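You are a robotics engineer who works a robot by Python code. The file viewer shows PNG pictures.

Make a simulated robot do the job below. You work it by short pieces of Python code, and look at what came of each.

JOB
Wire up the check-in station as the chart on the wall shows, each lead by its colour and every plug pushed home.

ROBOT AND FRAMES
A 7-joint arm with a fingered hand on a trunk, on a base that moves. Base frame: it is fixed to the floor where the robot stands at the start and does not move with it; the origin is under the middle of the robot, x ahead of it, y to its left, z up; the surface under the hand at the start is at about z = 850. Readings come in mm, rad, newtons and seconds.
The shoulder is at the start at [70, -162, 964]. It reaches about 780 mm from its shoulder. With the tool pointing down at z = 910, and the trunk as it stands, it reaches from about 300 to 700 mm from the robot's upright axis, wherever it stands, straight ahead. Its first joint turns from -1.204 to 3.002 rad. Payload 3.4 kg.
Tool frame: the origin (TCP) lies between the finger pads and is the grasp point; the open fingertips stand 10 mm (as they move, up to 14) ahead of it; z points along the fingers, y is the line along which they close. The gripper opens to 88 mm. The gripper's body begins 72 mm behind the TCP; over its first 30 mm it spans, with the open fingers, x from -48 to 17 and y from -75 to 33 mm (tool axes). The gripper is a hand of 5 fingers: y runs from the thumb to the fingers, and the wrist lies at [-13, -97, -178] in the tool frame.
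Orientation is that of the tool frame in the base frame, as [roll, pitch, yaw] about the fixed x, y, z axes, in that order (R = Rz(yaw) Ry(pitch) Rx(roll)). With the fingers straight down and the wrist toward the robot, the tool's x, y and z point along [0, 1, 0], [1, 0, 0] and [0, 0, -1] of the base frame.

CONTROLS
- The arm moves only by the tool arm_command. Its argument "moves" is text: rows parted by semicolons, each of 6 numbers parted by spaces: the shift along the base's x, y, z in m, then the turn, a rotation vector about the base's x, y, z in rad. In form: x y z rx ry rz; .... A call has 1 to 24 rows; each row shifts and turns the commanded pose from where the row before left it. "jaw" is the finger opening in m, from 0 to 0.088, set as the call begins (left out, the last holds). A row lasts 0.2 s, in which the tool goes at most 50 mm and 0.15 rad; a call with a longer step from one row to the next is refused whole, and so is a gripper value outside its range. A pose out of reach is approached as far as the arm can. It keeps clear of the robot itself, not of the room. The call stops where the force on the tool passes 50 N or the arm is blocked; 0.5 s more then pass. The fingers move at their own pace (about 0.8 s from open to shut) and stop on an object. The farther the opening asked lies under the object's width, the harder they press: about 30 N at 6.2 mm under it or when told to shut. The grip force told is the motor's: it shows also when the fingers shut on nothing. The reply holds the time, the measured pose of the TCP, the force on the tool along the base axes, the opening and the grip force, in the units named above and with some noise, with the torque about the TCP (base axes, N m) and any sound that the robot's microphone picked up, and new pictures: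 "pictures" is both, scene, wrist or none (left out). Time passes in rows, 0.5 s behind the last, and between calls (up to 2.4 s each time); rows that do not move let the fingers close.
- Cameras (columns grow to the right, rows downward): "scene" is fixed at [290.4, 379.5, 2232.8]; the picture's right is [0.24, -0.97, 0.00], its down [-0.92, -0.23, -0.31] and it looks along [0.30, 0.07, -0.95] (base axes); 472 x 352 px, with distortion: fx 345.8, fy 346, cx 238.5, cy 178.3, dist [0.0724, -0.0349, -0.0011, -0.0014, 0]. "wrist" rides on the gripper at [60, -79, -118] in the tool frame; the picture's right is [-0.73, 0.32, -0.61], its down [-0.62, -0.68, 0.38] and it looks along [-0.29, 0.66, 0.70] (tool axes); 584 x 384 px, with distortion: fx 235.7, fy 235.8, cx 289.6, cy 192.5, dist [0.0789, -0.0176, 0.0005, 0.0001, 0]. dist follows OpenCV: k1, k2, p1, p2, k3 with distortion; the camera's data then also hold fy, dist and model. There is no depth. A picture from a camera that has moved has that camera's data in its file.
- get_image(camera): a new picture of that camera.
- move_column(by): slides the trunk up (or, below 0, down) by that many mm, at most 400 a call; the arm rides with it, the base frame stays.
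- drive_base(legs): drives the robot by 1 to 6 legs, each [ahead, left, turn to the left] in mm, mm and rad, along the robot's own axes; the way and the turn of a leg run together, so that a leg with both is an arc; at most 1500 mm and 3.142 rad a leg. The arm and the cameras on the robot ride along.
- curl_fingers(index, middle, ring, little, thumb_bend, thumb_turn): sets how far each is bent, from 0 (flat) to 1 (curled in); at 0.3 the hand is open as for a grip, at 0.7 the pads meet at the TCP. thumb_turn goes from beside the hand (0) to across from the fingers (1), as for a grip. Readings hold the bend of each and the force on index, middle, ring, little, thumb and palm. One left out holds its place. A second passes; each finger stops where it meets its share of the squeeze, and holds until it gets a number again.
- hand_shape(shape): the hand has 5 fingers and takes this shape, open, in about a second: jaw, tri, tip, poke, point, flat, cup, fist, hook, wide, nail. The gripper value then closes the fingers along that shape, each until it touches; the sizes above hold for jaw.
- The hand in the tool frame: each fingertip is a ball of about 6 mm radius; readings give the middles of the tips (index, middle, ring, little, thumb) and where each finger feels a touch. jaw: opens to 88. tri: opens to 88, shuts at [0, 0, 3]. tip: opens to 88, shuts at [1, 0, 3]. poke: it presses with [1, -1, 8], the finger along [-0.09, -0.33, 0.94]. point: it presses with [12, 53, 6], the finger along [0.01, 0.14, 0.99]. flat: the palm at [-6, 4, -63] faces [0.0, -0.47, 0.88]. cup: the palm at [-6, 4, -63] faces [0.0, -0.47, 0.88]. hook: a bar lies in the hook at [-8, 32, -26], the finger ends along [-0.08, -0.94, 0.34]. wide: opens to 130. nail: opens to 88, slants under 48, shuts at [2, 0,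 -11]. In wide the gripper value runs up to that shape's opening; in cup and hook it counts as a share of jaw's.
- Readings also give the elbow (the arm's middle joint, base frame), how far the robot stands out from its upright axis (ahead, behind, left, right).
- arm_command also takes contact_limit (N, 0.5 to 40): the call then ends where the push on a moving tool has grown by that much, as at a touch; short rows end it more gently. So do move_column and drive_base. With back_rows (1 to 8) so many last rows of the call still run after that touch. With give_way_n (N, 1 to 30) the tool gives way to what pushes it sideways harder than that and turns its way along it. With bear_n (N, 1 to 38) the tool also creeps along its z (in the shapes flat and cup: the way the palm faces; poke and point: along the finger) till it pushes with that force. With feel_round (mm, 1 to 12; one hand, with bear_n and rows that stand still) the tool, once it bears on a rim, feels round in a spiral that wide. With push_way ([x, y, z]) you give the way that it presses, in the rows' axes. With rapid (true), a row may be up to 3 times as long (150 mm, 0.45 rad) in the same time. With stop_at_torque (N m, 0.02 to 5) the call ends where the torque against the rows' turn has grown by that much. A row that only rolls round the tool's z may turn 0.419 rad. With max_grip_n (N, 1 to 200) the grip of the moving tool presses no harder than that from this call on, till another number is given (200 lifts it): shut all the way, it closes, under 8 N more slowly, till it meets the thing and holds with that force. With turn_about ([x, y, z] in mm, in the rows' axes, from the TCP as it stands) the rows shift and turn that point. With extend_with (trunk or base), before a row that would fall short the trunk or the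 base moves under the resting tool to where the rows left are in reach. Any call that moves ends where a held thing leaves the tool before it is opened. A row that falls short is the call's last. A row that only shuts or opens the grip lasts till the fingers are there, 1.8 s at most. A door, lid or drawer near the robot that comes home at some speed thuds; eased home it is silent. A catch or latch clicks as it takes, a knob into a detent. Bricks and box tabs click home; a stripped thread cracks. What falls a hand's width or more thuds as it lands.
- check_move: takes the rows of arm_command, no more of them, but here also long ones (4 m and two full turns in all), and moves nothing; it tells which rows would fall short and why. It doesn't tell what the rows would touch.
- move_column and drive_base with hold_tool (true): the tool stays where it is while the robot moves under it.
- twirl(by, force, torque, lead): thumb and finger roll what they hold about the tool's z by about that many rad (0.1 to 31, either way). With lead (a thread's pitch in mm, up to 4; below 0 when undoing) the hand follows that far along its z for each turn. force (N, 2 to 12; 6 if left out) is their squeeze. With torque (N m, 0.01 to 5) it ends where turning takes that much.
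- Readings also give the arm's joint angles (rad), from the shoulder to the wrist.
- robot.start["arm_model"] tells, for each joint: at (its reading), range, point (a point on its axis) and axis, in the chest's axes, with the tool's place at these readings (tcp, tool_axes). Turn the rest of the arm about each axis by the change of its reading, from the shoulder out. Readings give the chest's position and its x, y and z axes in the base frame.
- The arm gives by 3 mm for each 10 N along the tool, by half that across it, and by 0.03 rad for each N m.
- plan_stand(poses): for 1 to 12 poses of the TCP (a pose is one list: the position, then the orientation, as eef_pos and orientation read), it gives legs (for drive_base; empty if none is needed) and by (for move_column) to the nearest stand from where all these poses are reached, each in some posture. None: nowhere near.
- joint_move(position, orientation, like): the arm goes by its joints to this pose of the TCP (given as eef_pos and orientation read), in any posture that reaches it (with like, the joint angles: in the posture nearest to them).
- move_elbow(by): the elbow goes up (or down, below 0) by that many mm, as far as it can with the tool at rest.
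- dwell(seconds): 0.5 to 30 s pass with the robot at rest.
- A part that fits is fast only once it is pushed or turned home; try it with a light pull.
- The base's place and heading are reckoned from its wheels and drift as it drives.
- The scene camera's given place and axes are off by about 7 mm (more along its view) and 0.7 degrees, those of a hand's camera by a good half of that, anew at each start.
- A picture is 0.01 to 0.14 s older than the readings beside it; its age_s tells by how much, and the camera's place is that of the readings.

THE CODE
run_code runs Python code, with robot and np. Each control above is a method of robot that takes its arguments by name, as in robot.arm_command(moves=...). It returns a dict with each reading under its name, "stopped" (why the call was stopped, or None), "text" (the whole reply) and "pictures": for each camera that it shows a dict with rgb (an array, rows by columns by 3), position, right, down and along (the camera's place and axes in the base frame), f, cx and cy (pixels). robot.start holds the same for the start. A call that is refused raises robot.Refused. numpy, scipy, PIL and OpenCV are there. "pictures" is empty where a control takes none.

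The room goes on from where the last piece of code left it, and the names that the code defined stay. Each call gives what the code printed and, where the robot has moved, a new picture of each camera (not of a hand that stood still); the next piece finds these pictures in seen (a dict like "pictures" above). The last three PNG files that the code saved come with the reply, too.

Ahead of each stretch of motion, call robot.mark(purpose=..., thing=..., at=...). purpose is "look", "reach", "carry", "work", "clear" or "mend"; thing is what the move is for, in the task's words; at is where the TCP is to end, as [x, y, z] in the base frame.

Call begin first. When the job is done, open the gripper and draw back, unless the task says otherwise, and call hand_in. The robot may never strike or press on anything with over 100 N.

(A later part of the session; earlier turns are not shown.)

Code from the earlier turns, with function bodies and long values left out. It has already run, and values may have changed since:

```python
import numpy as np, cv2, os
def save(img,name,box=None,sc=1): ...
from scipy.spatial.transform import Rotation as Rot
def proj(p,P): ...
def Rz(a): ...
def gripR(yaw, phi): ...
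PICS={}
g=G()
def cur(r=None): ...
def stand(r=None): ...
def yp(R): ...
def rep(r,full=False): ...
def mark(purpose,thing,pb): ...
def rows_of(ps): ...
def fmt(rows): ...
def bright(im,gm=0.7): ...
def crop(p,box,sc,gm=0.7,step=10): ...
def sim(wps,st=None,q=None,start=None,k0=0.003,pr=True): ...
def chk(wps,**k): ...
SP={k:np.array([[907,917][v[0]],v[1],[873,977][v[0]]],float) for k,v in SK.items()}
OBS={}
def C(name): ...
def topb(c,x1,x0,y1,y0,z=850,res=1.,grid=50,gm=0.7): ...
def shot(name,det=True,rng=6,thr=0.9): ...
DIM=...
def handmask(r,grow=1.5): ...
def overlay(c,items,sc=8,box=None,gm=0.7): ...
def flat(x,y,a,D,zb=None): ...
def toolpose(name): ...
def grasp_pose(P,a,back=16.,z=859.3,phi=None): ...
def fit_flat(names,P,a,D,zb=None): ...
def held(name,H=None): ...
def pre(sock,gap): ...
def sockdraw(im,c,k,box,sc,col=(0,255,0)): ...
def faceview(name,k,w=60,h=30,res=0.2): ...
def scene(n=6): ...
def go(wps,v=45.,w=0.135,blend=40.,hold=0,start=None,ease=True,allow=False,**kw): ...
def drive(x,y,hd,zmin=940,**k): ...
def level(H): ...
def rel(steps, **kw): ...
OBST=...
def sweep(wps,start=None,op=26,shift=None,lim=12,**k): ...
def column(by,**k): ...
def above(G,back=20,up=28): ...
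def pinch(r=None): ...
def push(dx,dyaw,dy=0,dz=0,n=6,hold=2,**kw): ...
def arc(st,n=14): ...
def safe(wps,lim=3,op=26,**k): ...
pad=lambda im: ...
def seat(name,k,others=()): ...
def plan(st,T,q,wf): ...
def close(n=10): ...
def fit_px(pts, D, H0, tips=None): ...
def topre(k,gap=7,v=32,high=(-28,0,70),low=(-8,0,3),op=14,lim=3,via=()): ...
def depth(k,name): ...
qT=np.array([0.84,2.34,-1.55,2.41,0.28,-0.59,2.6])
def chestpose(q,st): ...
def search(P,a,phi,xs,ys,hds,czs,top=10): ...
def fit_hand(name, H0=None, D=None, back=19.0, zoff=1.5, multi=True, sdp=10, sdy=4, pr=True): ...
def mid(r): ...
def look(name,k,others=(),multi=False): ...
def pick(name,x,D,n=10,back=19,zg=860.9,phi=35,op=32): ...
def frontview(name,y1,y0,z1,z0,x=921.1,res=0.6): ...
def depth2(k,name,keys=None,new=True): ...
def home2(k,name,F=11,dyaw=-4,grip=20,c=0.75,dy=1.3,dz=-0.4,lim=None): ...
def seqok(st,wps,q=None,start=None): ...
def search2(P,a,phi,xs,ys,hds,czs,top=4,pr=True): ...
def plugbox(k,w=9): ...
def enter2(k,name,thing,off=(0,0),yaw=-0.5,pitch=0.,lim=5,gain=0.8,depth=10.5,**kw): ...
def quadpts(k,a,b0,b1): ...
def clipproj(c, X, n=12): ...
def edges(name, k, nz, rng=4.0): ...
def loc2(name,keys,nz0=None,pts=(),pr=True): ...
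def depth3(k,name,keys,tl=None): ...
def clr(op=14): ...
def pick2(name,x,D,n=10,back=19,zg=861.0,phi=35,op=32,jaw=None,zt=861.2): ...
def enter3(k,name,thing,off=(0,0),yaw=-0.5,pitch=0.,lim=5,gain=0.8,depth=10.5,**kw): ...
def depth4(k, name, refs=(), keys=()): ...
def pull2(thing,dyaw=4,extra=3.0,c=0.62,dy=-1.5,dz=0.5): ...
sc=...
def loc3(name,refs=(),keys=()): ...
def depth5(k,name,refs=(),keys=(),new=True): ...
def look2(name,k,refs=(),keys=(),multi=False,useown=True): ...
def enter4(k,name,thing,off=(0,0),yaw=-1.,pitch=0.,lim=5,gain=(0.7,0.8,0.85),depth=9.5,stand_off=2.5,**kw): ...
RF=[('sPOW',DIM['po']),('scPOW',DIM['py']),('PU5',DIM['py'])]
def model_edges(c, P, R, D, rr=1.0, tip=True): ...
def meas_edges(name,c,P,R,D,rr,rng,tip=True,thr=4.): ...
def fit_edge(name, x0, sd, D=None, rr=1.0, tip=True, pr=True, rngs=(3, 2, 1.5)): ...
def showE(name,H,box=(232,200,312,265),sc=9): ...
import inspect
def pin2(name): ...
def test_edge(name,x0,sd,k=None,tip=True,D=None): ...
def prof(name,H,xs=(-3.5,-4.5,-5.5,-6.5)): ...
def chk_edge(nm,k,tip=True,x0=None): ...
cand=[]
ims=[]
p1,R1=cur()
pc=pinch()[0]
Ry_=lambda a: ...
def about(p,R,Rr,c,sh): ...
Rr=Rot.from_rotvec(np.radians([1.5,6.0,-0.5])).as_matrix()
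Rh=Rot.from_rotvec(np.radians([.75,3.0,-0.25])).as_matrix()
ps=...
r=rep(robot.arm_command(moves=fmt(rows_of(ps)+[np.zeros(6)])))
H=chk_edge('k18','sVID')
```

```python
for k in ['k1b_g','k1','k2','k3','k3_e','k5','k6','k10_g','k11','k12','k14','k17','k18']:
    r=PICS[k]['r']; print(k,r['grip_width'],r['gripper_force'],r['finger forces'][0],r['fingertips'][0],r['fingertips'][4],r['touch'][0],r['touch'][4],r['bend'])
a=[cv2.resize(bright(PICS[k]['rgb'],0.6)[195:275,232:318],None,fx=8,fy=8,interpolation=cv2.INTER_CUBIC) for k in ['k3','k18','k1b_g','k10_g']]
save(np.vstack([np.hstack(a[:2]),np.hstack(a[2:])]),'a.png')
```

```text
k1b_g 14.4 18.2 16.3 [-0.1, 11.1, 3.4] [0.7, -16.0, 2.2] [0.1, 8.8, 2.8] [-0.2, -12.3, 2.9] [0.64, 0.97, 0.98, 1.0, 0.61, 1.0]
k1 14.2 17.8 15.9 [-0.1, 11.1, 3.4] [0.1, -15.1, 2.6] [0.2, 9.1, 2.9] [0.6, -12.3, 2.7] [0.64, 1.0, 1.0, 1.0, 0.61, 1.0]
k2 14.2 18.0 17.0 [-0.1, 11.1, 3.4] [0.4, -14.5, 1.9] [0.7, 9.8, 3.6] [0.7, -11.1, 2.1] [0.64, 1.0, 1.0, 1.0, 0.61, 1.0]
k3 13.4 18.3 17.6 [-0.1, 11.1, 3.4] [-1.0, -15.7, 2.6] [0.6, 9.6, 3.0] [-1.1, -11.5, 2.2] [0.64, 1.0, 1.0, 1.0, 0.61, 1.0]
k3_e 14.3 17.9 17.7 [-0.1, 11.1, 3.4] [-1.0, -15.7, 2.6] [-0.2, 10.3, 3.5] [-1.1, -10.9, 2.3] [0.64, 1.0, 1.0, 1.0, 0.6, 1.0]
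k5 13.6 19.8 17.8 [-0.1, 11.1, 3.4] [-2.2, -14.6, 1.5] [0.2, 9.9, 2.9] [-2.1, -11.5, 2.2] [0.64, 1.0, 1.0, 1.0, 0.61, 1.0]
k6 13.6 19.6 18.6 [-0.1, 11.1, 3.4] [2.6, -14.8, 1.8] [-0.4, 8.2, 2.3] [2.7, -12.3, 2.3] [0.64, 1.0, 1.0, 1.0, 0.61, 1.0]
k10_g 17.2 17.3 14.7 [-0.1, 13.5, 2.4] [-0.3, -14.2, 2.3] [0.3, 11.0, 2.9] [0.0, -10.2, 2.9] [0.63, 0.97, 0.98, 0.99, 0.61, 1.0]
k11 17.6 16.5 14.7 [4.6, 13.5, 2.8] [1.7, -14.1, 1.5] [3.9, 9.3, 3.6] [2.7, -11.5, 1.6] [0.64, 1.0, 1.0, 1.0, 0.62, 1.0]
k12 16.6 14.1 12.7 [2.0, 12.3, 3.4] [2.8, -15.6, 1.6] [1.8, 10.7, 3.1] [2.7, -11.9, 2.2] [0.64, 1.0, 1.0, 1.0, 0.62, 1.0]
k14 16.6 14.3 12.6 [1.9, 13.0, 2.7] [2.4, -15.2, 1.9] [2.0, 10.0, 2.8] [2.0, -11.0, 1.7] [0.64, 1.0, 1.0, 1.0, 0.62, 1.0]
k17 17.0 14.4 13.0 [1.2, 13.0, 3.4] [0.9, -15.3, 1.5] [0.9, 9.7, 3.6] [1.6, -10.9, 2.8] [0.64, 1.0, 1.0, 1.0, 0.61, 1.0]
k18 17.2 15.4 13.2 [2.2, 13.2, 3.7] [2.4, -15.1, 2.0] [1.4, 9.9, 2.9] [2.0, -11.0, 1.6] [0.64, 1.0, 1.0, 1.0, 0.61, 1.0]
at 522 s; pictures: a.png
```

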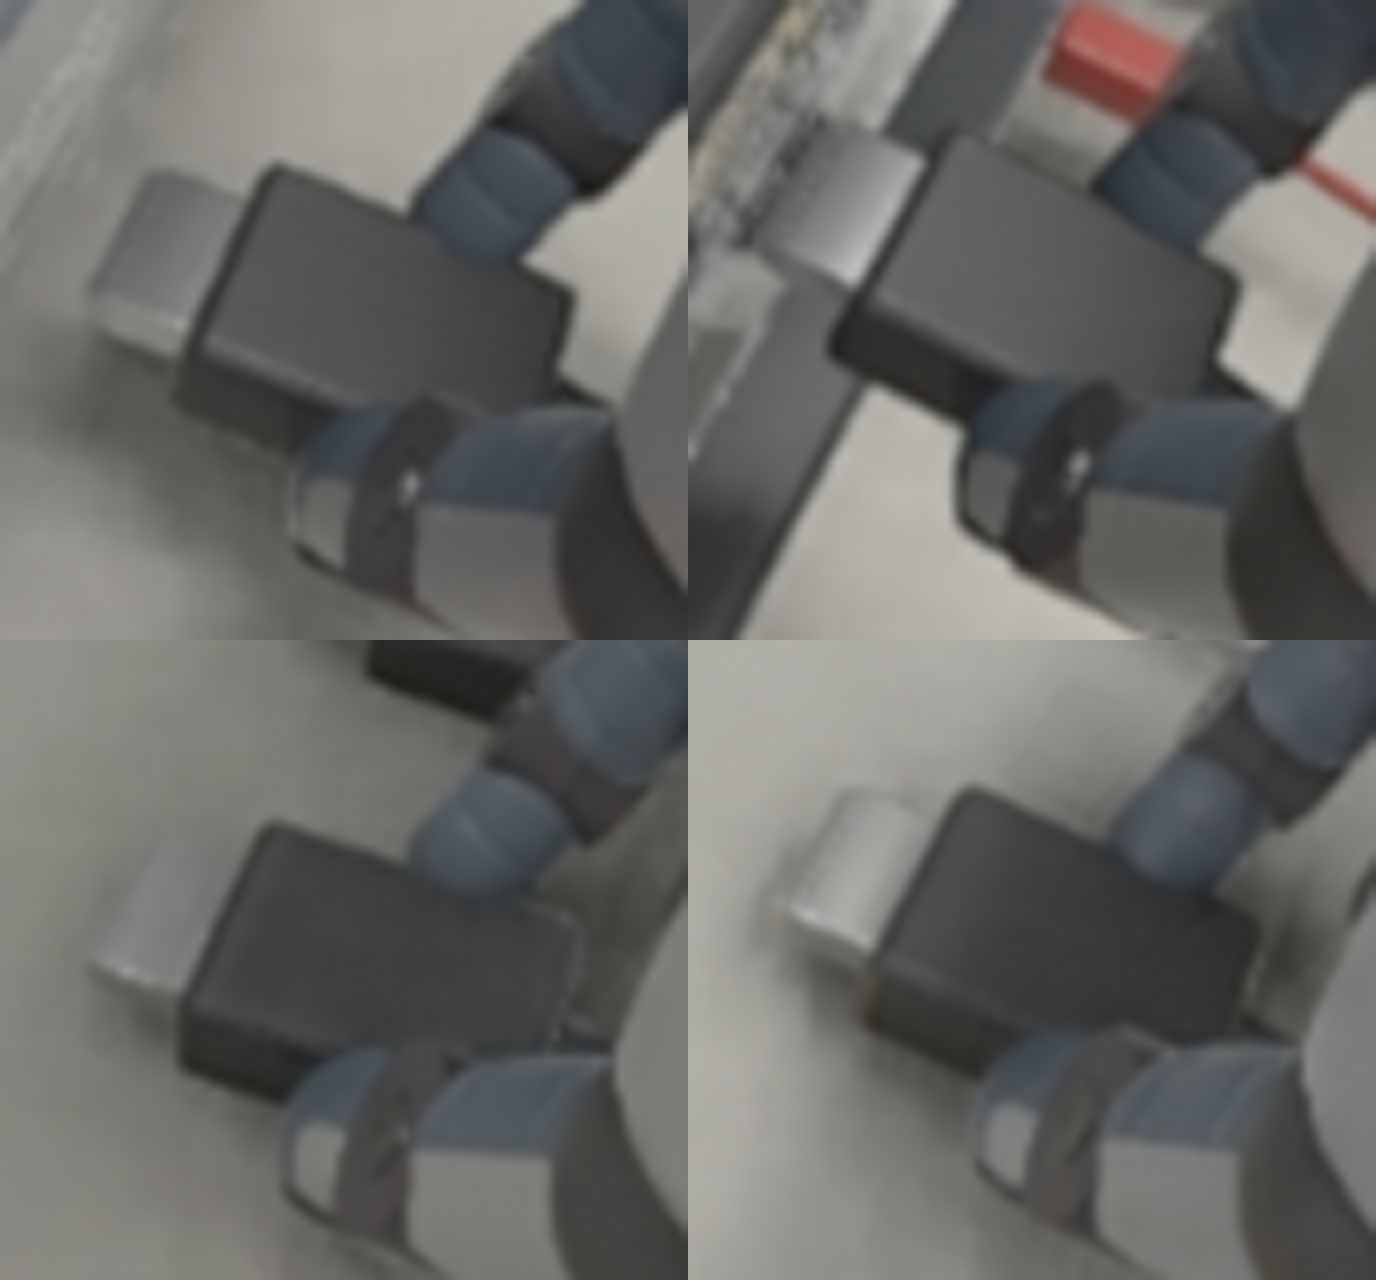

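```python
g.H=H; P,R=held('k18',H); tip=P+R[:,0]*g.D['tl']; p1,R1=cur(); tip=tip+p1-toolpose('k18')[0]
Rr=Rot.from_rotvec(np.radians([0,2.0,-1.0])).as_matrix(); e=toolpose('k18')[0]-p1; print(e.round(1))
a=about(p1,R1,Rr,tip,[-0.3,-1.1,-1.1])
ps=[(p1,Rot.from_matrix(R1)),a,a]+[(a[0]+[1.4*i,0,0],a[1]) for i in range(1,9)]
mark('work','black lead: plug into SCREEN VIDEO',a[0]+[11,0,0])
r=rep(robot.arm_command(moves=fmt(rows_of(ps)),contact_limit=5)); print(r['finger forces'],r['fingertips'][0],r['fingertips'][4])
shot('k19',det=False); loc3('k19',RF,()); H=chk_edge('k19','sVID',tip=False)
```

```text
[ 0.5  0.3 -0.8]
t 525.0 tcp [894.5 239.9 977.5] yaw/tilt/roll [-0.7, 18.2, -0.8] F [-3.4 -0.5  0.1] w 17.4 gf 15.5 q [ 0.92  1.35 -1.06  0.8   0.83 -1.22  1.94] stop: stopped in row 10: the force on the tool changed by as much as was asked; the commanded pose now lies on the row's line, as far along as the tool got
     touch: [[1.8, 10.3, 3.2], -, -, -, [1.5, -10.9, 1.8]]
     joints allow a turn about the tool's z of: [0.175, -1.222]
     stops so far: 1, the hardest at 54 N
     stopped in row 10: the force on the tool changed by as much as was asked; the commanded pose now lies on the row's line, as far along as the tool got
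[13.5, 0.0, 0.0, 0.1, 13.4, 0.0] [2.2, 13.2, 3.7] [-0.3, -14.0, 2.1]
   loc2 k19 0 [ 0.8  0.4 -1.4] [-0.07  0.02  0.05] rms 0.51
   edge k19 31 [-18.7  -0.2   3.3  -0.  -14.5   2.3] +- [0.3 0.3 0.3 0.1 2.6 1. ] med 0.12 px
tip-sock [ 3.3 -0.7 -1.9] normal 0.4 [0.  2.4 1.4] pinch [897.1 240.6 973.9]
at 525 s; pictures: scene, wrist, a.png
```

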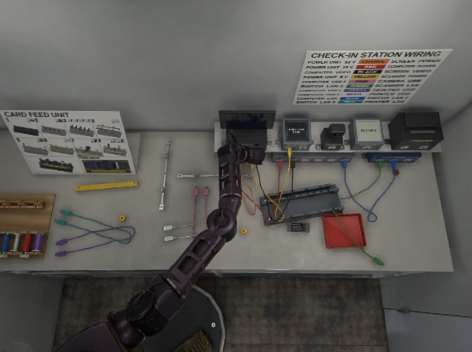

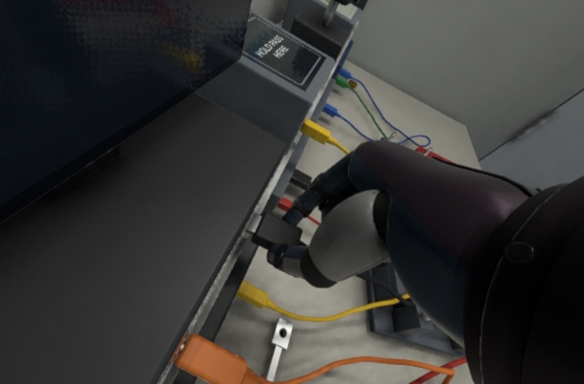

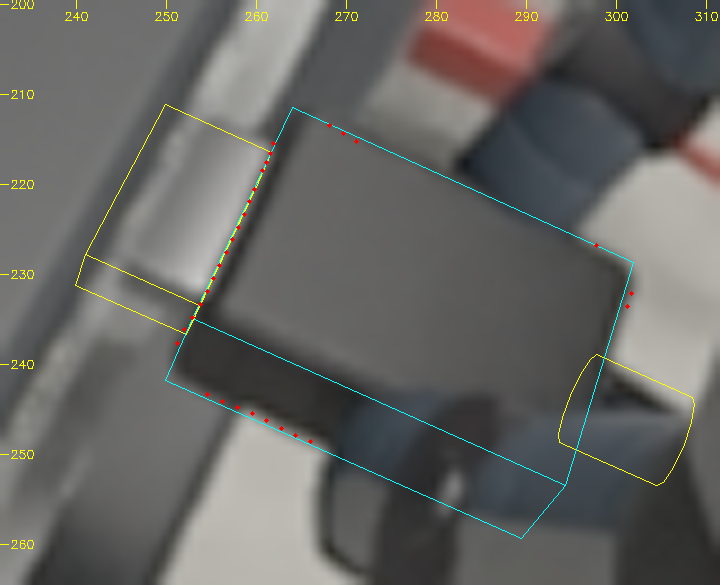

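```python
p1,R1=cur(); safe([(p1+[9,1,0],Rz(np.radians(-4))@R1)],op=18,blend=1,lim=2)
mark('work','black lead: push the plug home in SCREEN VIDEO',p1+[6,1,0])
r=push(11,-4,dy=1.8,dz=-1.2,n=7,hold=2,contact_limit=14,max_grip_n=18,jaw=0.0)
shot('k20',det=False); loc3('k20',RF,()); H=chk_edge('k20','sVID',tip=False)
```

```text
clearance: {'monitor': (9, 27, [904.0, 241.0, 978.0]), 'screen': (8, 16, [904.0, 241.0, 978.0])}
t 527.0 tcp [902.1 240.5 977.7] yaw/tilt/roll [-4.7, 18.0, -0.7] F [-11.   -0.5   2.4] w 16.9 gf 17.9 q [ 1.02  1.24 -1.05  0.61  0.76 -1.24  1.89] stop: None
     mean force: [-9.17, -2.91, 2.0]
     touch: [[0.8, 10.0, 2.6], -, -, -, [-0.9, -11.0, 2.8]]
     joints allow a turn about the tool's z of: [0.0, -1.222]
     heard: snap
     stops so far: 1, the hardest at 54 N
    [16.6, 0.1, 0.0, 0.0, 16.4, 0.0] [1.3, 12.7, 2.4] [-0.8, -14.0, 1.9] M [-0.019 -0.037  0.03 ]
   pinch [903.  241.  975.7] line -0.0
   loc2 k20 0 [ 1.3 -0.3 -0.7] [-0.01  0.08  0.02] rms 1.25
   edge k20 35 [-17.   -0.    3.4  -0.  -12.3   5.3] +- [0.1 0.2 0.3 0.  1.3 0.6] med 0.09 px
tip-sock [ 8.4 -0.4 -2.3] normal 0.8 [0.8 4.6 0.4] pinch [904.1 241.5 974.6]
at 527 s; pictures: scene, wrist, a.png
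```

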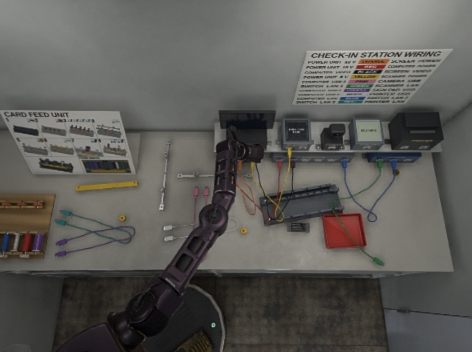

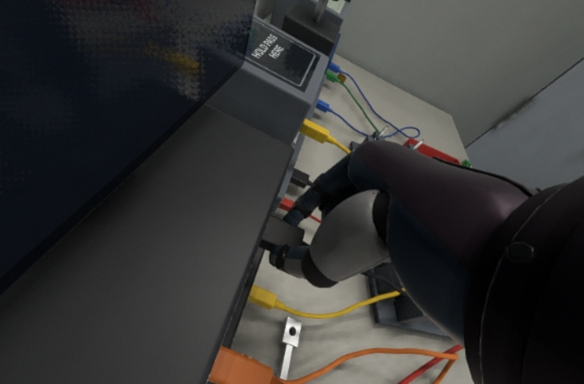

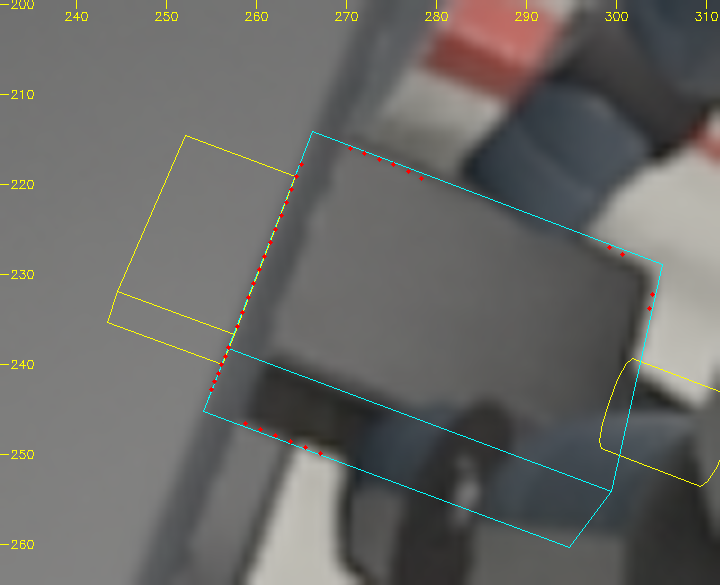

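```python
pull2('black lead in SCREEN VIDEO',dyaw=4,extra=3.0,dy=-1.2,dz=0.3)
shot('k21',det=False); loc3('k21',RF,()); H=chk_edge('k21','sVID',tip=False,x0=[-18.5,0.2,3,0,-16,0])
```

```text
t 528.3 tcp [897.5 242.1 976.7] yaw/tilt/roll [-0.4, 17.9, -0.9] F [ 0.8 -1.8  2. ] w 16.9 gf 18.2 q [ 0.93  1.34 -1.05  0.79  0.82 -1.22  1.93] stop: None
     mean force: [1.15, -0.8, 1.44]
     touch: [[1.8, 9.2, 3.6], -, -, -, [4.0, -10.9, 2.0]]
     joints allow a turn about the tool's z of: [0.175, -1.222]
     stops so far: 1, the hardest at 54 N
    [16.9, 0.0, 0.0, 0.0, 15.5, 0.0] [1.7, 13.5, 3.5] [3.8, -14.1, 2.1] M [-0.012 -0.008  0.03 ]
   pinch [901.  242.3 974.9] line -3.7
   PULL [ 0.9 -1.   1.4] pinch moved -2.0
   loc2 k21 0 [ 1.1 -0.7 -0.9] [-0.02  0.05  0.02] rms 0.50
   edge k21 33 [-18.5  -0.2   3.   -0.  -15.5  -2.2] +- [0.1 0.2 0.3 0.1 1.6 0.8] med 0.11 px
tip-sock [ 8.  -0.7 -1.7] normal 0.3 [-1.5  1.5 -2.6] pinch [901.9 242.3 973.4]
at 528 s; pictures: scene, wrist, a.png
```

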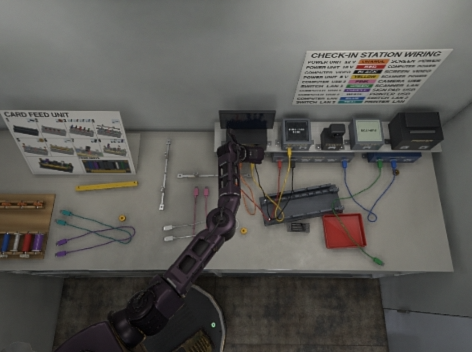

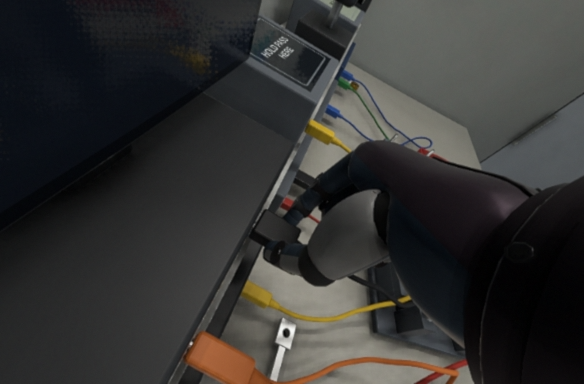

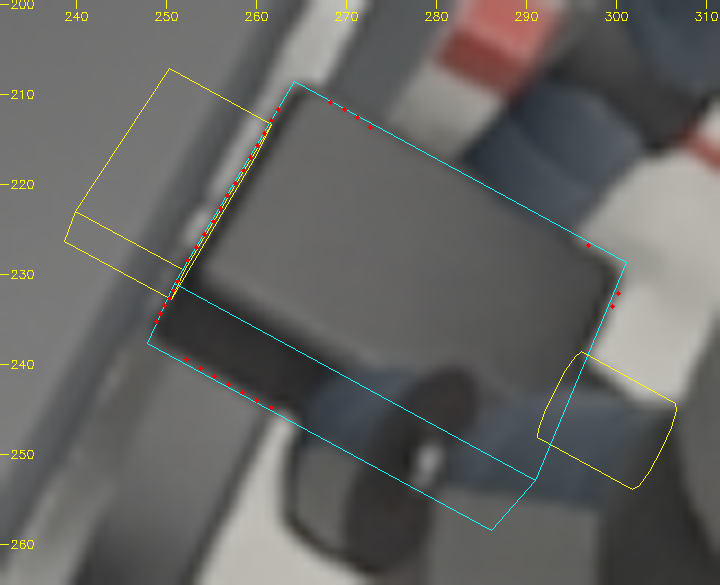

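```python
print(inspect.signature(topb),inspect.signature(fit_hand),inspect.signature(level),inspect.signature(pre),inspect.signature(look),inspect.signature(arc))
def best_pics(P,n=8,since=0):
    out=[]
    for nm in PICS:
        try: c=C(nm)
        except Exception: continue
        t=PICS[nm].get('r',{}).get('time_s',0)
        if t<since: continue
        v=c['position']-P; d=np.linalg.norm(v); uv=proj(c,np.array(P,float))[0]
        if np.isnan(uv).any() or not(20<uv[0]<560 and 20<uv[1]<364): continue
        if handmask(PICS[nm]['r'])[int(uv[1]),int(uv[0])]: continue
        out.append((round(float(d/np.sqrt(max(v[2]/d,.01)))),nm,t,uv.round().tolist()))
    return sorted(out)[:n]
for a in best_pics([640,480,852],14,330): print(a)
sc=scene(6); save(topb(sc,470,900,250,1100,0.7) if False else cv2.resize(bright(sc['rgb'],0.8)[160:280,40:260],None,fx=6,fy=6,interpolation=cv2.INTER_CUBIC),'a.png')
```

```text
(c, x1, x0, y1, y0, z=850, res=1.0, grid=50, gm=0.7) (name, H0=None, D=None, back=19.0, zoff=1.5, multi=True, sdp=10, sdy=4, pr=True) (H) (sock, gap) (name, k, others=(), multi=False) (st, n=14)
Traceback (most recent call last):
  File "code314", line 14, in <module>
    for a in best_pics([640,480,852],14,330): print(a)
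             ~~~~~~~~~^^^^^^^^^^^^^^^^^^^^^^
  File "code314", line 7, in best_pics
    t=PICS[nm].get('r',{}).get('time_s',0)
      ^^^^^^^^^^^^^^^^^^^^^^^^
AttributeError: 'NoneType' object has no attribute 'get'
at 528 s; pictures: none, as the robot has not moved
```

```python
def best_pics(P,n=8,since=0):
    out=[]
    for nm in PICS:
        if not PICS[nm].get('r'): continue
        try: c=C(nm)
        except Exception: continue
        t=PICS[nm]['r'].get('time_s',0)
        if t<since: continue
        v=c['position']-P; d=np.linalg.norm(v); uv=proj(c,np.array(P,float))[0]
        if np.isnan(uv).any() or not(20<uv[0]<560 and 20<uv[1]<364): continue
        if handmask(PICS[nm]['r'])[int(uv[1]),int(uv[0])]: continue
        out.append((round(float(d/np.sqrt(max(v[2]/d,.01)))),nm,t,uv.round().tolist()))
    return sorted(out)[:n]
for a in best_pics([640,480,852],14,0): print(a)
sc=scene(6); save(topb(sc,900,460,1100,200,res=0.7),'a.png')
```

```text
(319, 'b1a_g', 184.3, [335.0, 151.0])
(327, 'b1a', 181.2, [306.0, 171.0])
(375, 'k10_g', 506.3, [201.0, 92.0])
(396, 'k10', 502.7, [239.0, 113.0])
(400, 'k8', 498.4, [210.0, 127.0])
(427, 'k9', 500.7, [230.0, 112.0])
(549, 'b2a', 213.1, [153.0, 113.0])
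(568, 'b2a_g', 216.5, [166.0, 90.0])
(667, 'o1b_g', 245.0, [527.0, 173.0])
at 528 s; pictures: a.png
```

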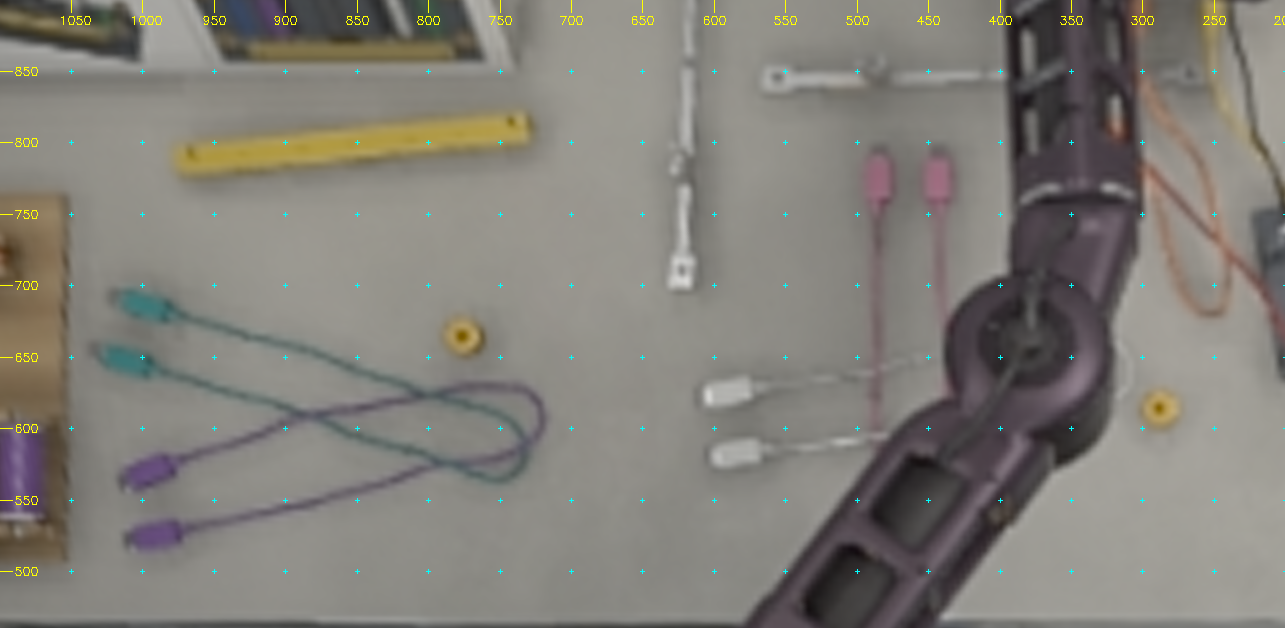

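```python
ims=[]
for nm in ['k10','k8','k10_g','b1a']:
    c=C(nm); im=topb(c,720,480,640,280,z=852,res=0.55,grid=50); cv2.putText(im,nm,(300,50),0,0.7,(255,255,0),2); ims.append(im)
save(np.vstack([np.hstack(ims[:2]),np.hstack(ims[2:])]),'a.png')
save(cv2.resize(bright(PICS['k10']['rgb'],0.8)[60:220,130:370],None,fx=6,fy=6,interpolation=cv2.INTER_CUBIC),'b.png')
save(cv2.resize(bright(PICS['k8']['rgb'],0.8)[70:230,110:350],None,fx=6,fy=6,interpolation=cv2.INTER_CUBIC),'c.png')
```

```text
at 528 s; pictures: a.png, b.png, c.png
```

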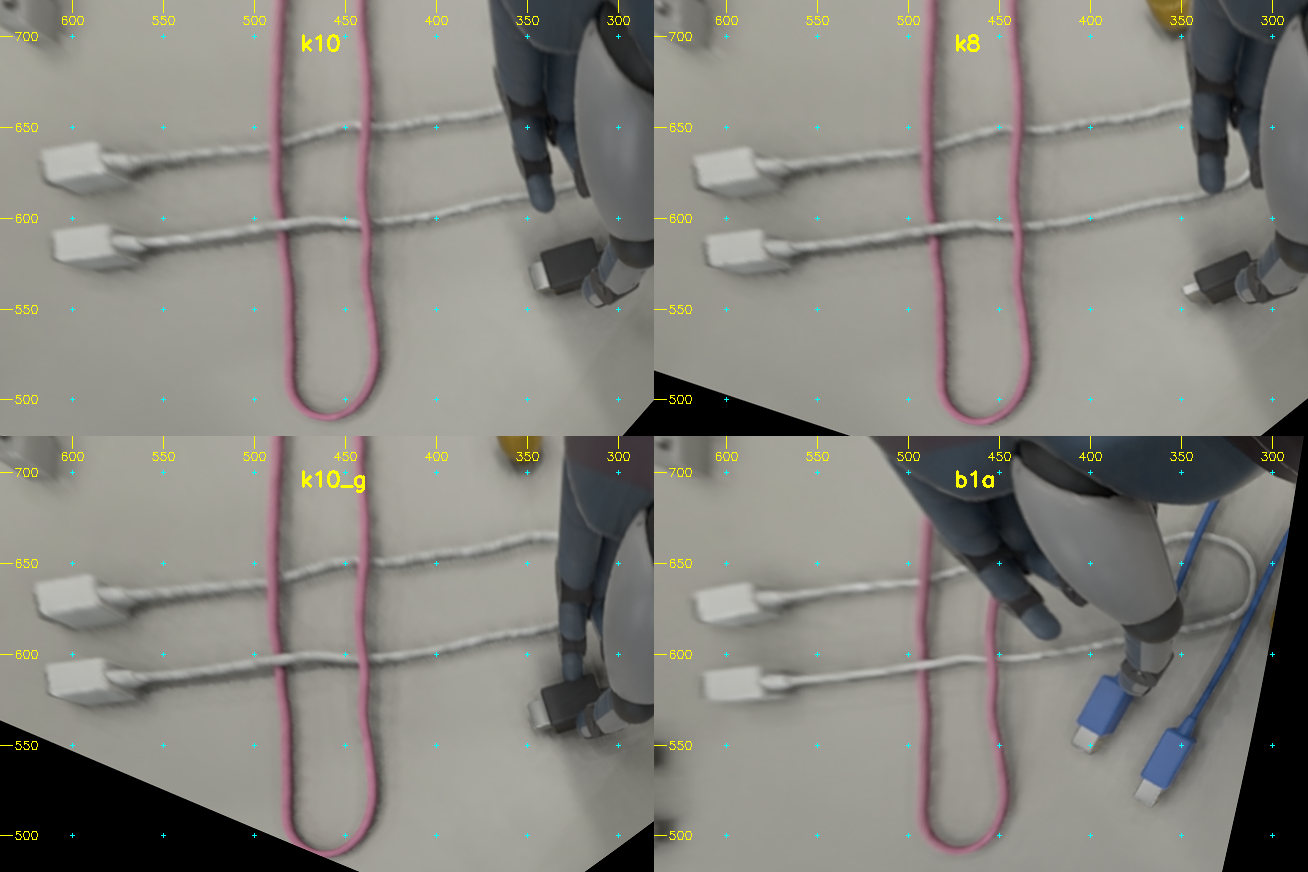

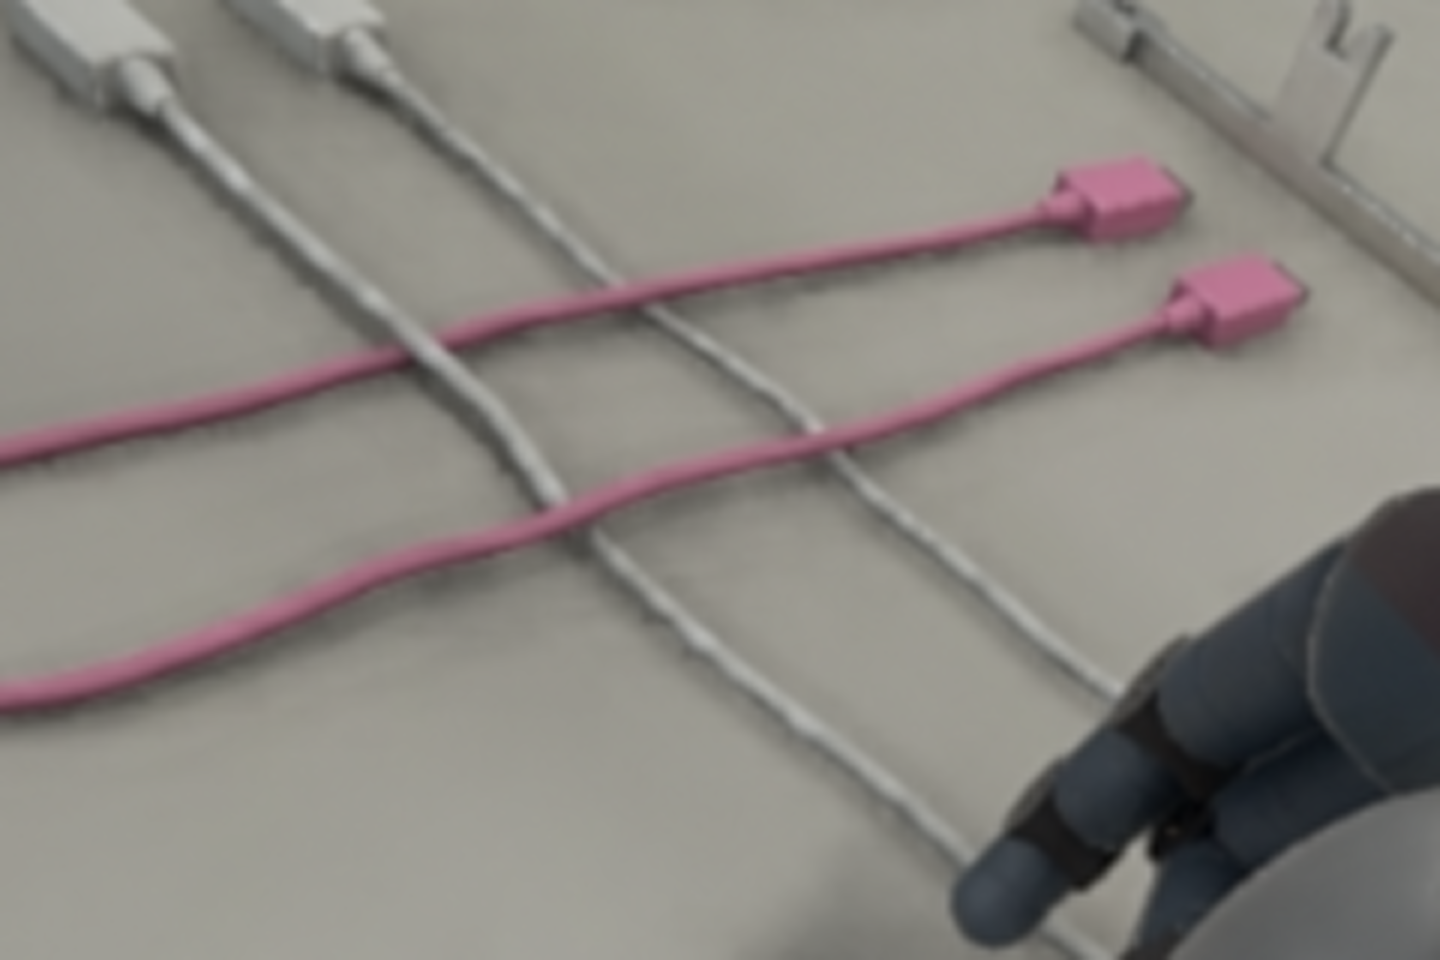

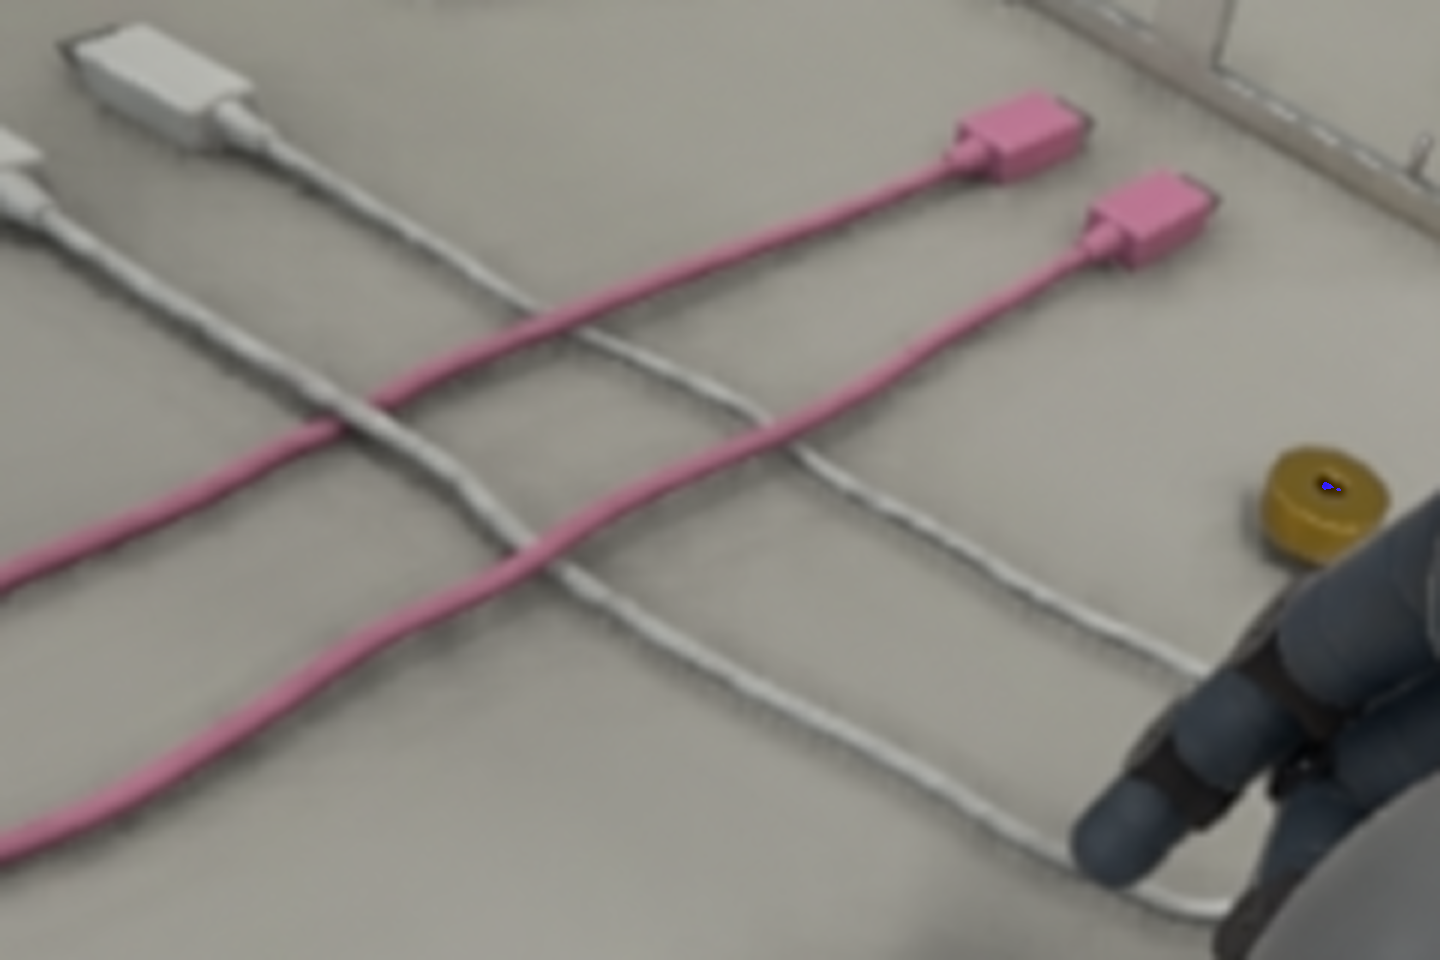

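```python
print(DIM['u'],np.round(stand(),1))
for nm in (['k8','k10','b1a'],):
    x,e=fit_flat(nm,(581,596),95,DIM['u']); print(x,e); x2,e=fit_flat(nm,(624,601),100,DIM['u']); print(x2,e)
    x3,e=fit_flat(['k8','k10','k10_g'],(788,441),0,DIM['u']); print(x3,e); x4,e=fit_flat(['k8','k10','k10_g'],(788,484),0,DIM['u']); print(x4,e)
save(np.hstack([overlay(C('b1a'),[flat(*x,DIM['u'])+(DIM['u'],),flat(*x2,DIM['u'])+(DIM['u'],)]),overlay(C('k10_g'),[flat(*x3,DIM['u'])+(DIM['u'],),flat(*x4,DIM['u'])+(DIM['u'],)])]),'a.png')
res=search2((581,597),95,36,[183],[641,700,760,820],[36],[1190,1235],top=8)
print(list(OBST))
```

```text
{'L': np.float64(29.212571917484592), 'W': np.float64(16.49182248150653), 'H': 8.2, 'tl': 10.2, 'tw': 12, 'th': 4.5, 'rnd': False} [ 178.7  639.8   36.3 1235.1]
[580.64658318 596.9543679   97.24540271] 0.6856481010296187
[621.66403868 601.15952934 104.48372318] 0.6811913377978281
[786.98629012 441.39702616  -1.53208363] 0.7651407147231689
[787.31277896 483.09026551  -2.45706715] 0.8245702647908296
(581, 597) 95 4
     (0.16, (183, 760, 36, 1190), array([ 1.51,  2.26, -2.38,  2.12, -0.28,  0.07,  2.17]), 360)
     (0.13, (183, 820, 36, 1190), array([ 1.49,  2.32, -2.33,  1.93, -0.21,  0.31,  2.09]), 420)
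     (0.07, (183, 700, 36, 1190), array([ 1.55,  2.13, -2.46,  2.27, -0.39, -0.2 ,  2.31]), 302)
     (0.06, (183, 820, 36, 1235), array([ 1.7 ,  2.32, -2.5 ,  1.81, -0.3 ,  0.33,  2.08]), 421)
['PU', 'comp', 'switch', 'shelf', 'printer', 'camhead', 'monitor', 'wall', 'rwall', 'tray', 'heatsink', 'rail', 'rail2', 'board', 'sign', 'f_rear', 'f_front', 'f_plate', 'f_pinRR', 'f_pinRL', 'f_pinFR', 'f_pinFL', 'fork', 'nut1', 'nut2', 'nut3', 'nut4', 'screen', 'scanner', 'camb', 'signp', 'p_PU19', 'p_PU12', 'p_cPOW', 'p_cVID', 'p_cLAN', 'p_LAN2', 'p_sPOW', 'p_LAN1', 'p_scPOW', 'p_PU5']
at 528 s; pictures: a.png
```

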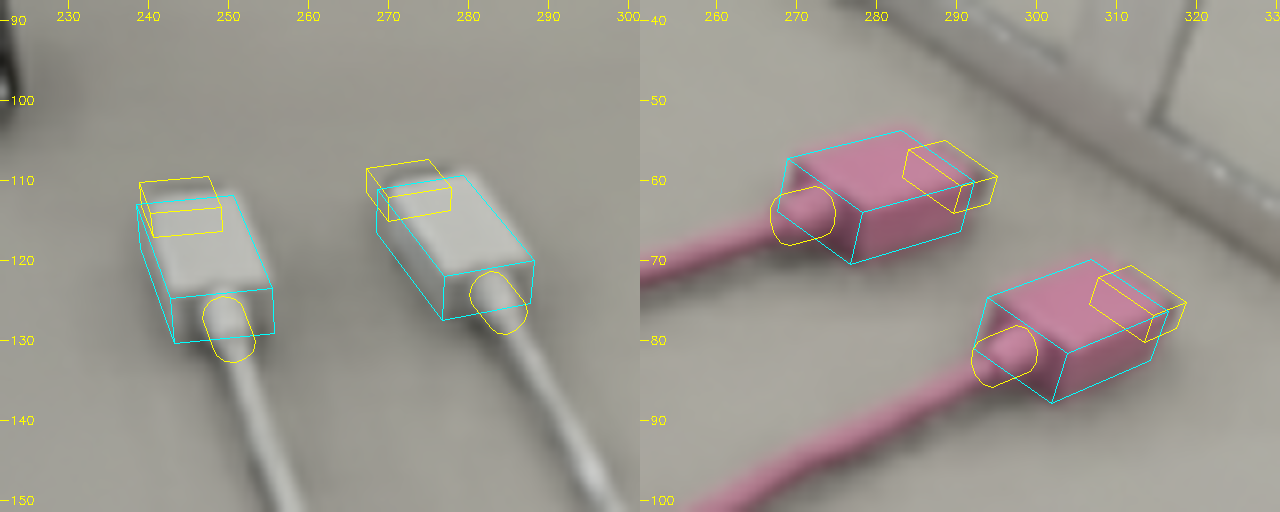

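```python
plugbox('sVID',10)
res=search2((581,597),96,36,[150,180],[640,700,760,820],[15,25,36],[1150,1190,1235],top=14)
print(qT)
```

```text
(581, 597) 96 47
     (0.28, (150, 820, 25, 1190), array([ 1.43,  1.93, -2.24,  1.88, -0.02,  0.23,  2.02]), 396)
     (0.26, (150, 820, 25, 1150), array([ 1.15,  1.98, -1.94,  1.97, -0.  ,  0.24,  2.08]), 397)
     (0.25, (150, 820, 15, 1190), array([ 0.98,  1.67, -1.79,  1.88,  0.21,  0.17,  1.86]), 379)
     (0.25, (180, 820, 25, 1190), array([ 1.45,  2.03, -2.29,  1.96, -0.12,  0.22,  2.05]), 393)
     (0.24, (150, 820, 15, 1150), array([ 0.65,  1.77, -1.41,  1.97,  0.03,  0.17,  2.1 ]), 380)
     (0.23, (150, 820, 15, 1235), array([ 1.38,  1.55, -2.34,  1.76,  0.8 ,  0.25,  1.27]), 378)
     (0.22, (180, 820, 15, 1190), array([ 1.28,  1.76, -2.11,  1.97,  0.09,  0.15,  1.91]), 375)
     (0.22, (180, 820, 25, 1150), array([ 1.21,  2.06, -2.03,  2.05, -0.07,  0.23,  2.09]), 395)
     (0.21, (150, 760, 36, 1190), array([ 1.52,  2.16, -2.34,  2.03, -0.21,  0.1 ,  2.17]), 362)
     (0.2, (180, 820, 15, 1150), array([ 0.89,  1.83, -1.68,  2.05,  0.01,  0.15,  2.07]), 376)
     (0.19, (150, 760, 25, 1190), array([ 1.51,  1.87, -2.32,  2.05, -0.14,  0.  ,  2.17]), 339)
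     (0.19, (150, 820, 36, 1190), array([ 1.5 ,  2.21, -2.31,  1.85, -0.15,  0.33,  2.1 ]), 420)
     (0.18, (150, 760, 36, 1150), array([ 1.31,  2.19, -2.12,  2.12, -0.12,  0.1 ,  2.17]), 362)
     (0.17, (150, 760, 25, 1150), array([ 1.14,  1.91, -1.92,  2.14, -0.06,  0.  ,  2.17]), 339)
[ 0.84  2.34 -1.55  2.41  0.28 -0.59  2.6 ]
at 528 s; pictures: none, as the robot has not moved
```

```python
DIM['u']=dict(DIM['u'],H=9.5)
OBST['W2']=(np.array([625.,587,855.5]),np.array([20,9,5.]),Rz(np.radians(104)))
p1,R1=cur()
wps=[(p1+[-10,0,26],R1),(np.array([830,255,1045.]),gripR(8,28)),(np.array([720,330,1060.]),gripR(45,35)),(np.array([600,410,1035.]),gripR(85,36))]
q,mm,ww=sim(wps); del OBST['p_sVID']; sweep(wps,op=30,blend=25); plugbox('sVID',10); print(chk(wps))
st=(183,780,36,1190); T=(wps[-1][0]+[183-stand()[0],780-stand()[1],1190-stand()[3]],wps[-1][1]); G=grasp_pose([581,597,0],96,19,861,36); A=above(G,8,36)
sim([A,G],st=st,q=q,start=T); sweep([A,G],start=T,op=28)
```

```text
[ 887.  242. 1003.] err 0.0 marg 0.14 [ 0.93  1.42 -1.05  0.89  0.85 -1.28  1.93] elbow [ 562.  348. 1204.] low 1188.0
   [ 830.  255. 1045.] err 0.0 marg 0.14 [ 0.78  1.85 -1.19  1.55  0.93 -1.05  2.32] elbow [ 482.  286. 1286.] low 1204.0
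   [ 720.  330. 1060.] err 0.0 marg 0.28 [ 0.94  2.29 -1.56  2.09  0.57 -0.43  2.34] elbow [ 360.  262. 1343.] low 1286.0
   [ 600.  410. 1035.] err 0.0 marg 0.11 [ 0.99  2.46 -1.82  2.24  0.27  0.17  2.04] elbow [ 306.  264. 1351.] low 1343.0
   clearance: all over 12
every row is in reach
   [584. 570. 897.] err 0.0 marg 0.12 [ 1.27  2.28 -2.18  2.11  0.15  0.21  1.83] elbow [ 335.  383. 1228.] low 1228.0
   [583. 578. 861.] err 0.0 marg 0.22 [ 1.44  2.24 -2.35  2.05  0.14  0.17  1.76] elbow [ 339.  380. 1193.] low 1193.0
   clearance: {'W2': (8, 6, [583.0, 578.0, 861.0])}
at 528 s; pictures: scene, wrist
```

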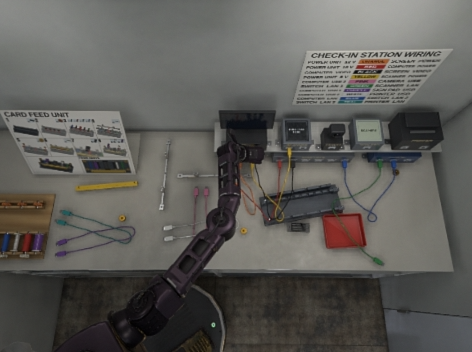

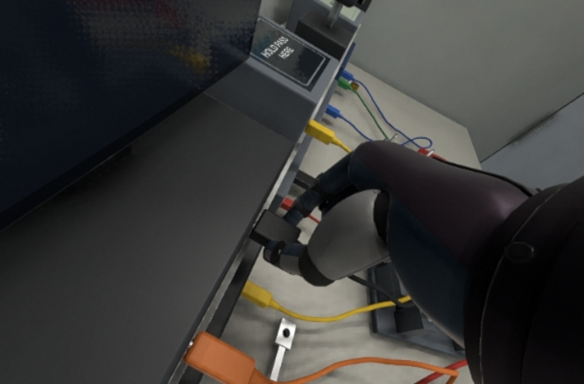

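```python
mark('clear','black lead',wps[0][0])
rel([(0.8,0,-0.5),(0,0,0)],jaw=0.030)
mark('reach','white lead: front plug',A[0])
go(wps,v=40,blend=25)
shot('k22',rng=8); 
column(1190-stand()[3]); drive(183,780,36)
shot('w_1',rng=10,thr=.85)
sc=scene(4); save(topb(sc,930,460,700,0,res=0.6),'a.png')
```

```text
t 529.8 tcp [897.3 242.5 975.3] yaw/tilt/roll [-0.6, 17.9, -0.9] F [ 1.1  0.3 -0.4] w 31.1 gf 0.0 q [ 0.93  1.33 -1.05  0.78  0.82 -1.22  1.92] stop: None
     joints allow a turn about the tool's z of: [0.175, -1.222]
     stops so far: 1, the hardest at 54 N
    [0.0, 0.0, 0.0, 0.1, 0.0, 0.0] [0.6, 20.8, 3.2] [0.8, -21.6, 2.0]
t 533.1 tcp [ 599.7  407.5 1035.3] yaw/tilt/roll [84.9, 36.0, -0.2] F [-0.2  0.3 -0.2] w 31.1 gf 0.1 q [ 0.97  2.46 -1.8   2.26  0.32  0.16  1.99] stop: None
     joints allow a turn about the tool's z of: [1.047, -1.745]
     stops so far: 1, the hardest at 54 N
k22  sPOW(-0.8,-2.2|0.68) sVID(-1.0,-1.0|0.56) scPOW(-1.0,-1.5|0.56)
t 534.3 tcp [599.4 407.7 992.6] yaw/tilt/roll [84.6, 36.1, -0.1] F [ 1.  -1.  -0.3] w 31.1 gf 0.1 q [ 0.98  2.45 -1.81  2.26  0.32  0.15  1.99] stop: None
     stops so far: 1, the hardest at 54 N
t 536.0 tcp [603.3 543.3 992.8] yaw/tilt/roll [84.3, 36.0, -0.2] F [-0.1 -0.3  0. ] w 31.1 gf 0.0 q [ 0.98  2.45 -1.81  2.26  0.32  0.15  1.99] stop: None
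     stops so far: 1, the hardest at 54 N
   stand [ 182.9  773.8   35.9 1192.4]
w_1  sPOW(-2.5,-0.8|0.62) sVID(-2.8,-0.2|0.55)
at 536 s; pictures: scene, wrist, a.png
```

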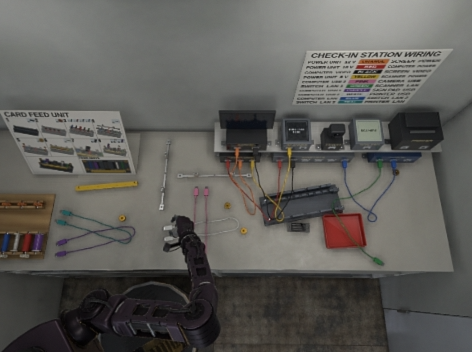

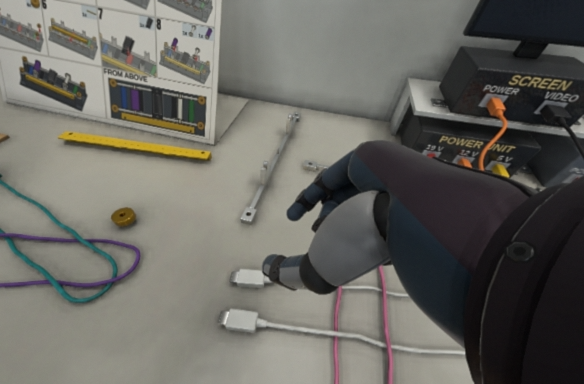

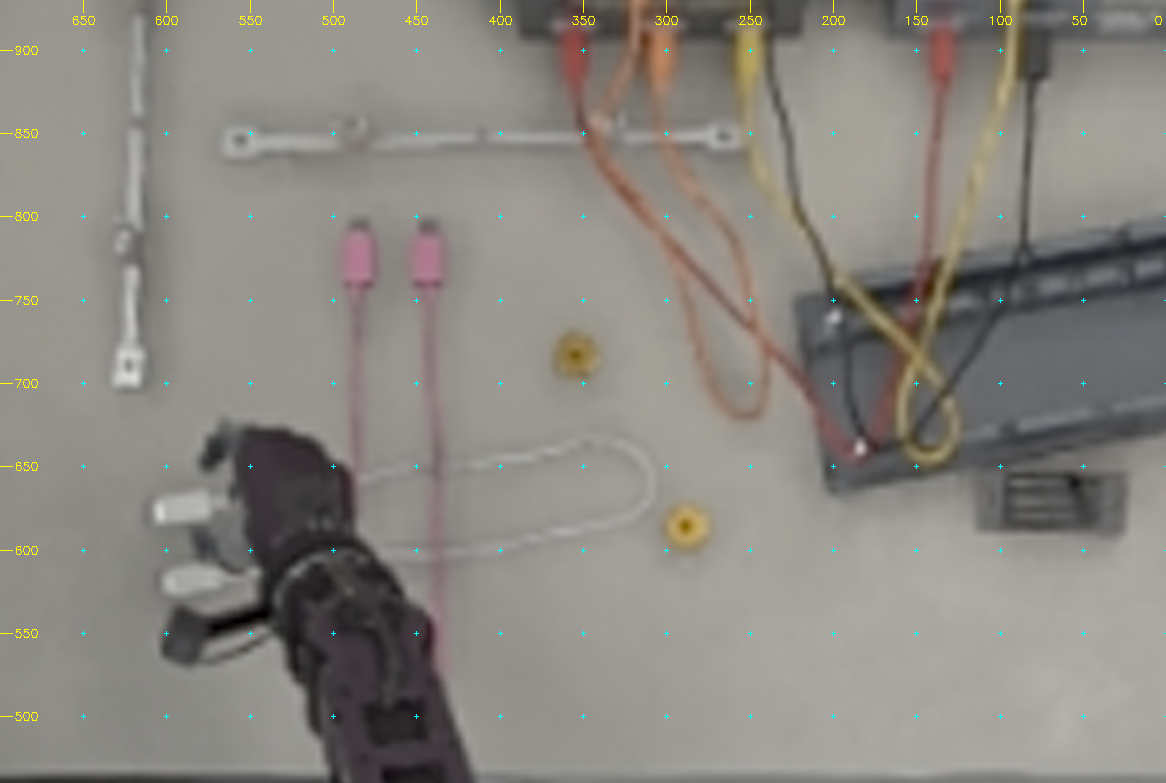

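```python
x,e=fit_flat(['w_1'],(581,597),96,DIM['u']); print(x,e)
G=grasp_pose([x[0],x[1],0],x[2],19,861,36); A=above(G,8,36)
safe([A],op=28); go([A],v=40,hold=1,jaw=0.029)
shot('w_2',rng=6,thr=.85); x,e=fit_flat(['w_2'],x[:2],x[2],DIM['u']); print(x,e)
save(np.hstack([overlay(C(n),[flat(*x,DIM['u'])+(DIM['u'],)]) for n in ['w_1','w_2']]),'a.png')
```

```text
[579.77678458 595.16794817  96.48424372] 0.5934245253694842
   clearance: all over 12
t 538.2 tcp [583.6 569.5 897. ] yaw/tilt/roll [96.2, 36.2, -0.1] F [0.3 0.  0.2] w 29.1 gf 0.1 q [ 1.28  2.26 -2.19  2.12  0.21  0.19  1.76] stop: None
     joints allow a turn about the tool's z of: [3.491, -1.745]
     stops so far: 1, the hardest at 54 N
w_2  PU19(-3.0,-0.8|0.72)
[579.6106516  594.72408383  95.47710389] 0.5732476669155062
(name, xs, D0, keys=('L', 'W', 'H', 'tl', 'tw', 'th'))
at 538 s; pictures: scene, wrist, a.png
```

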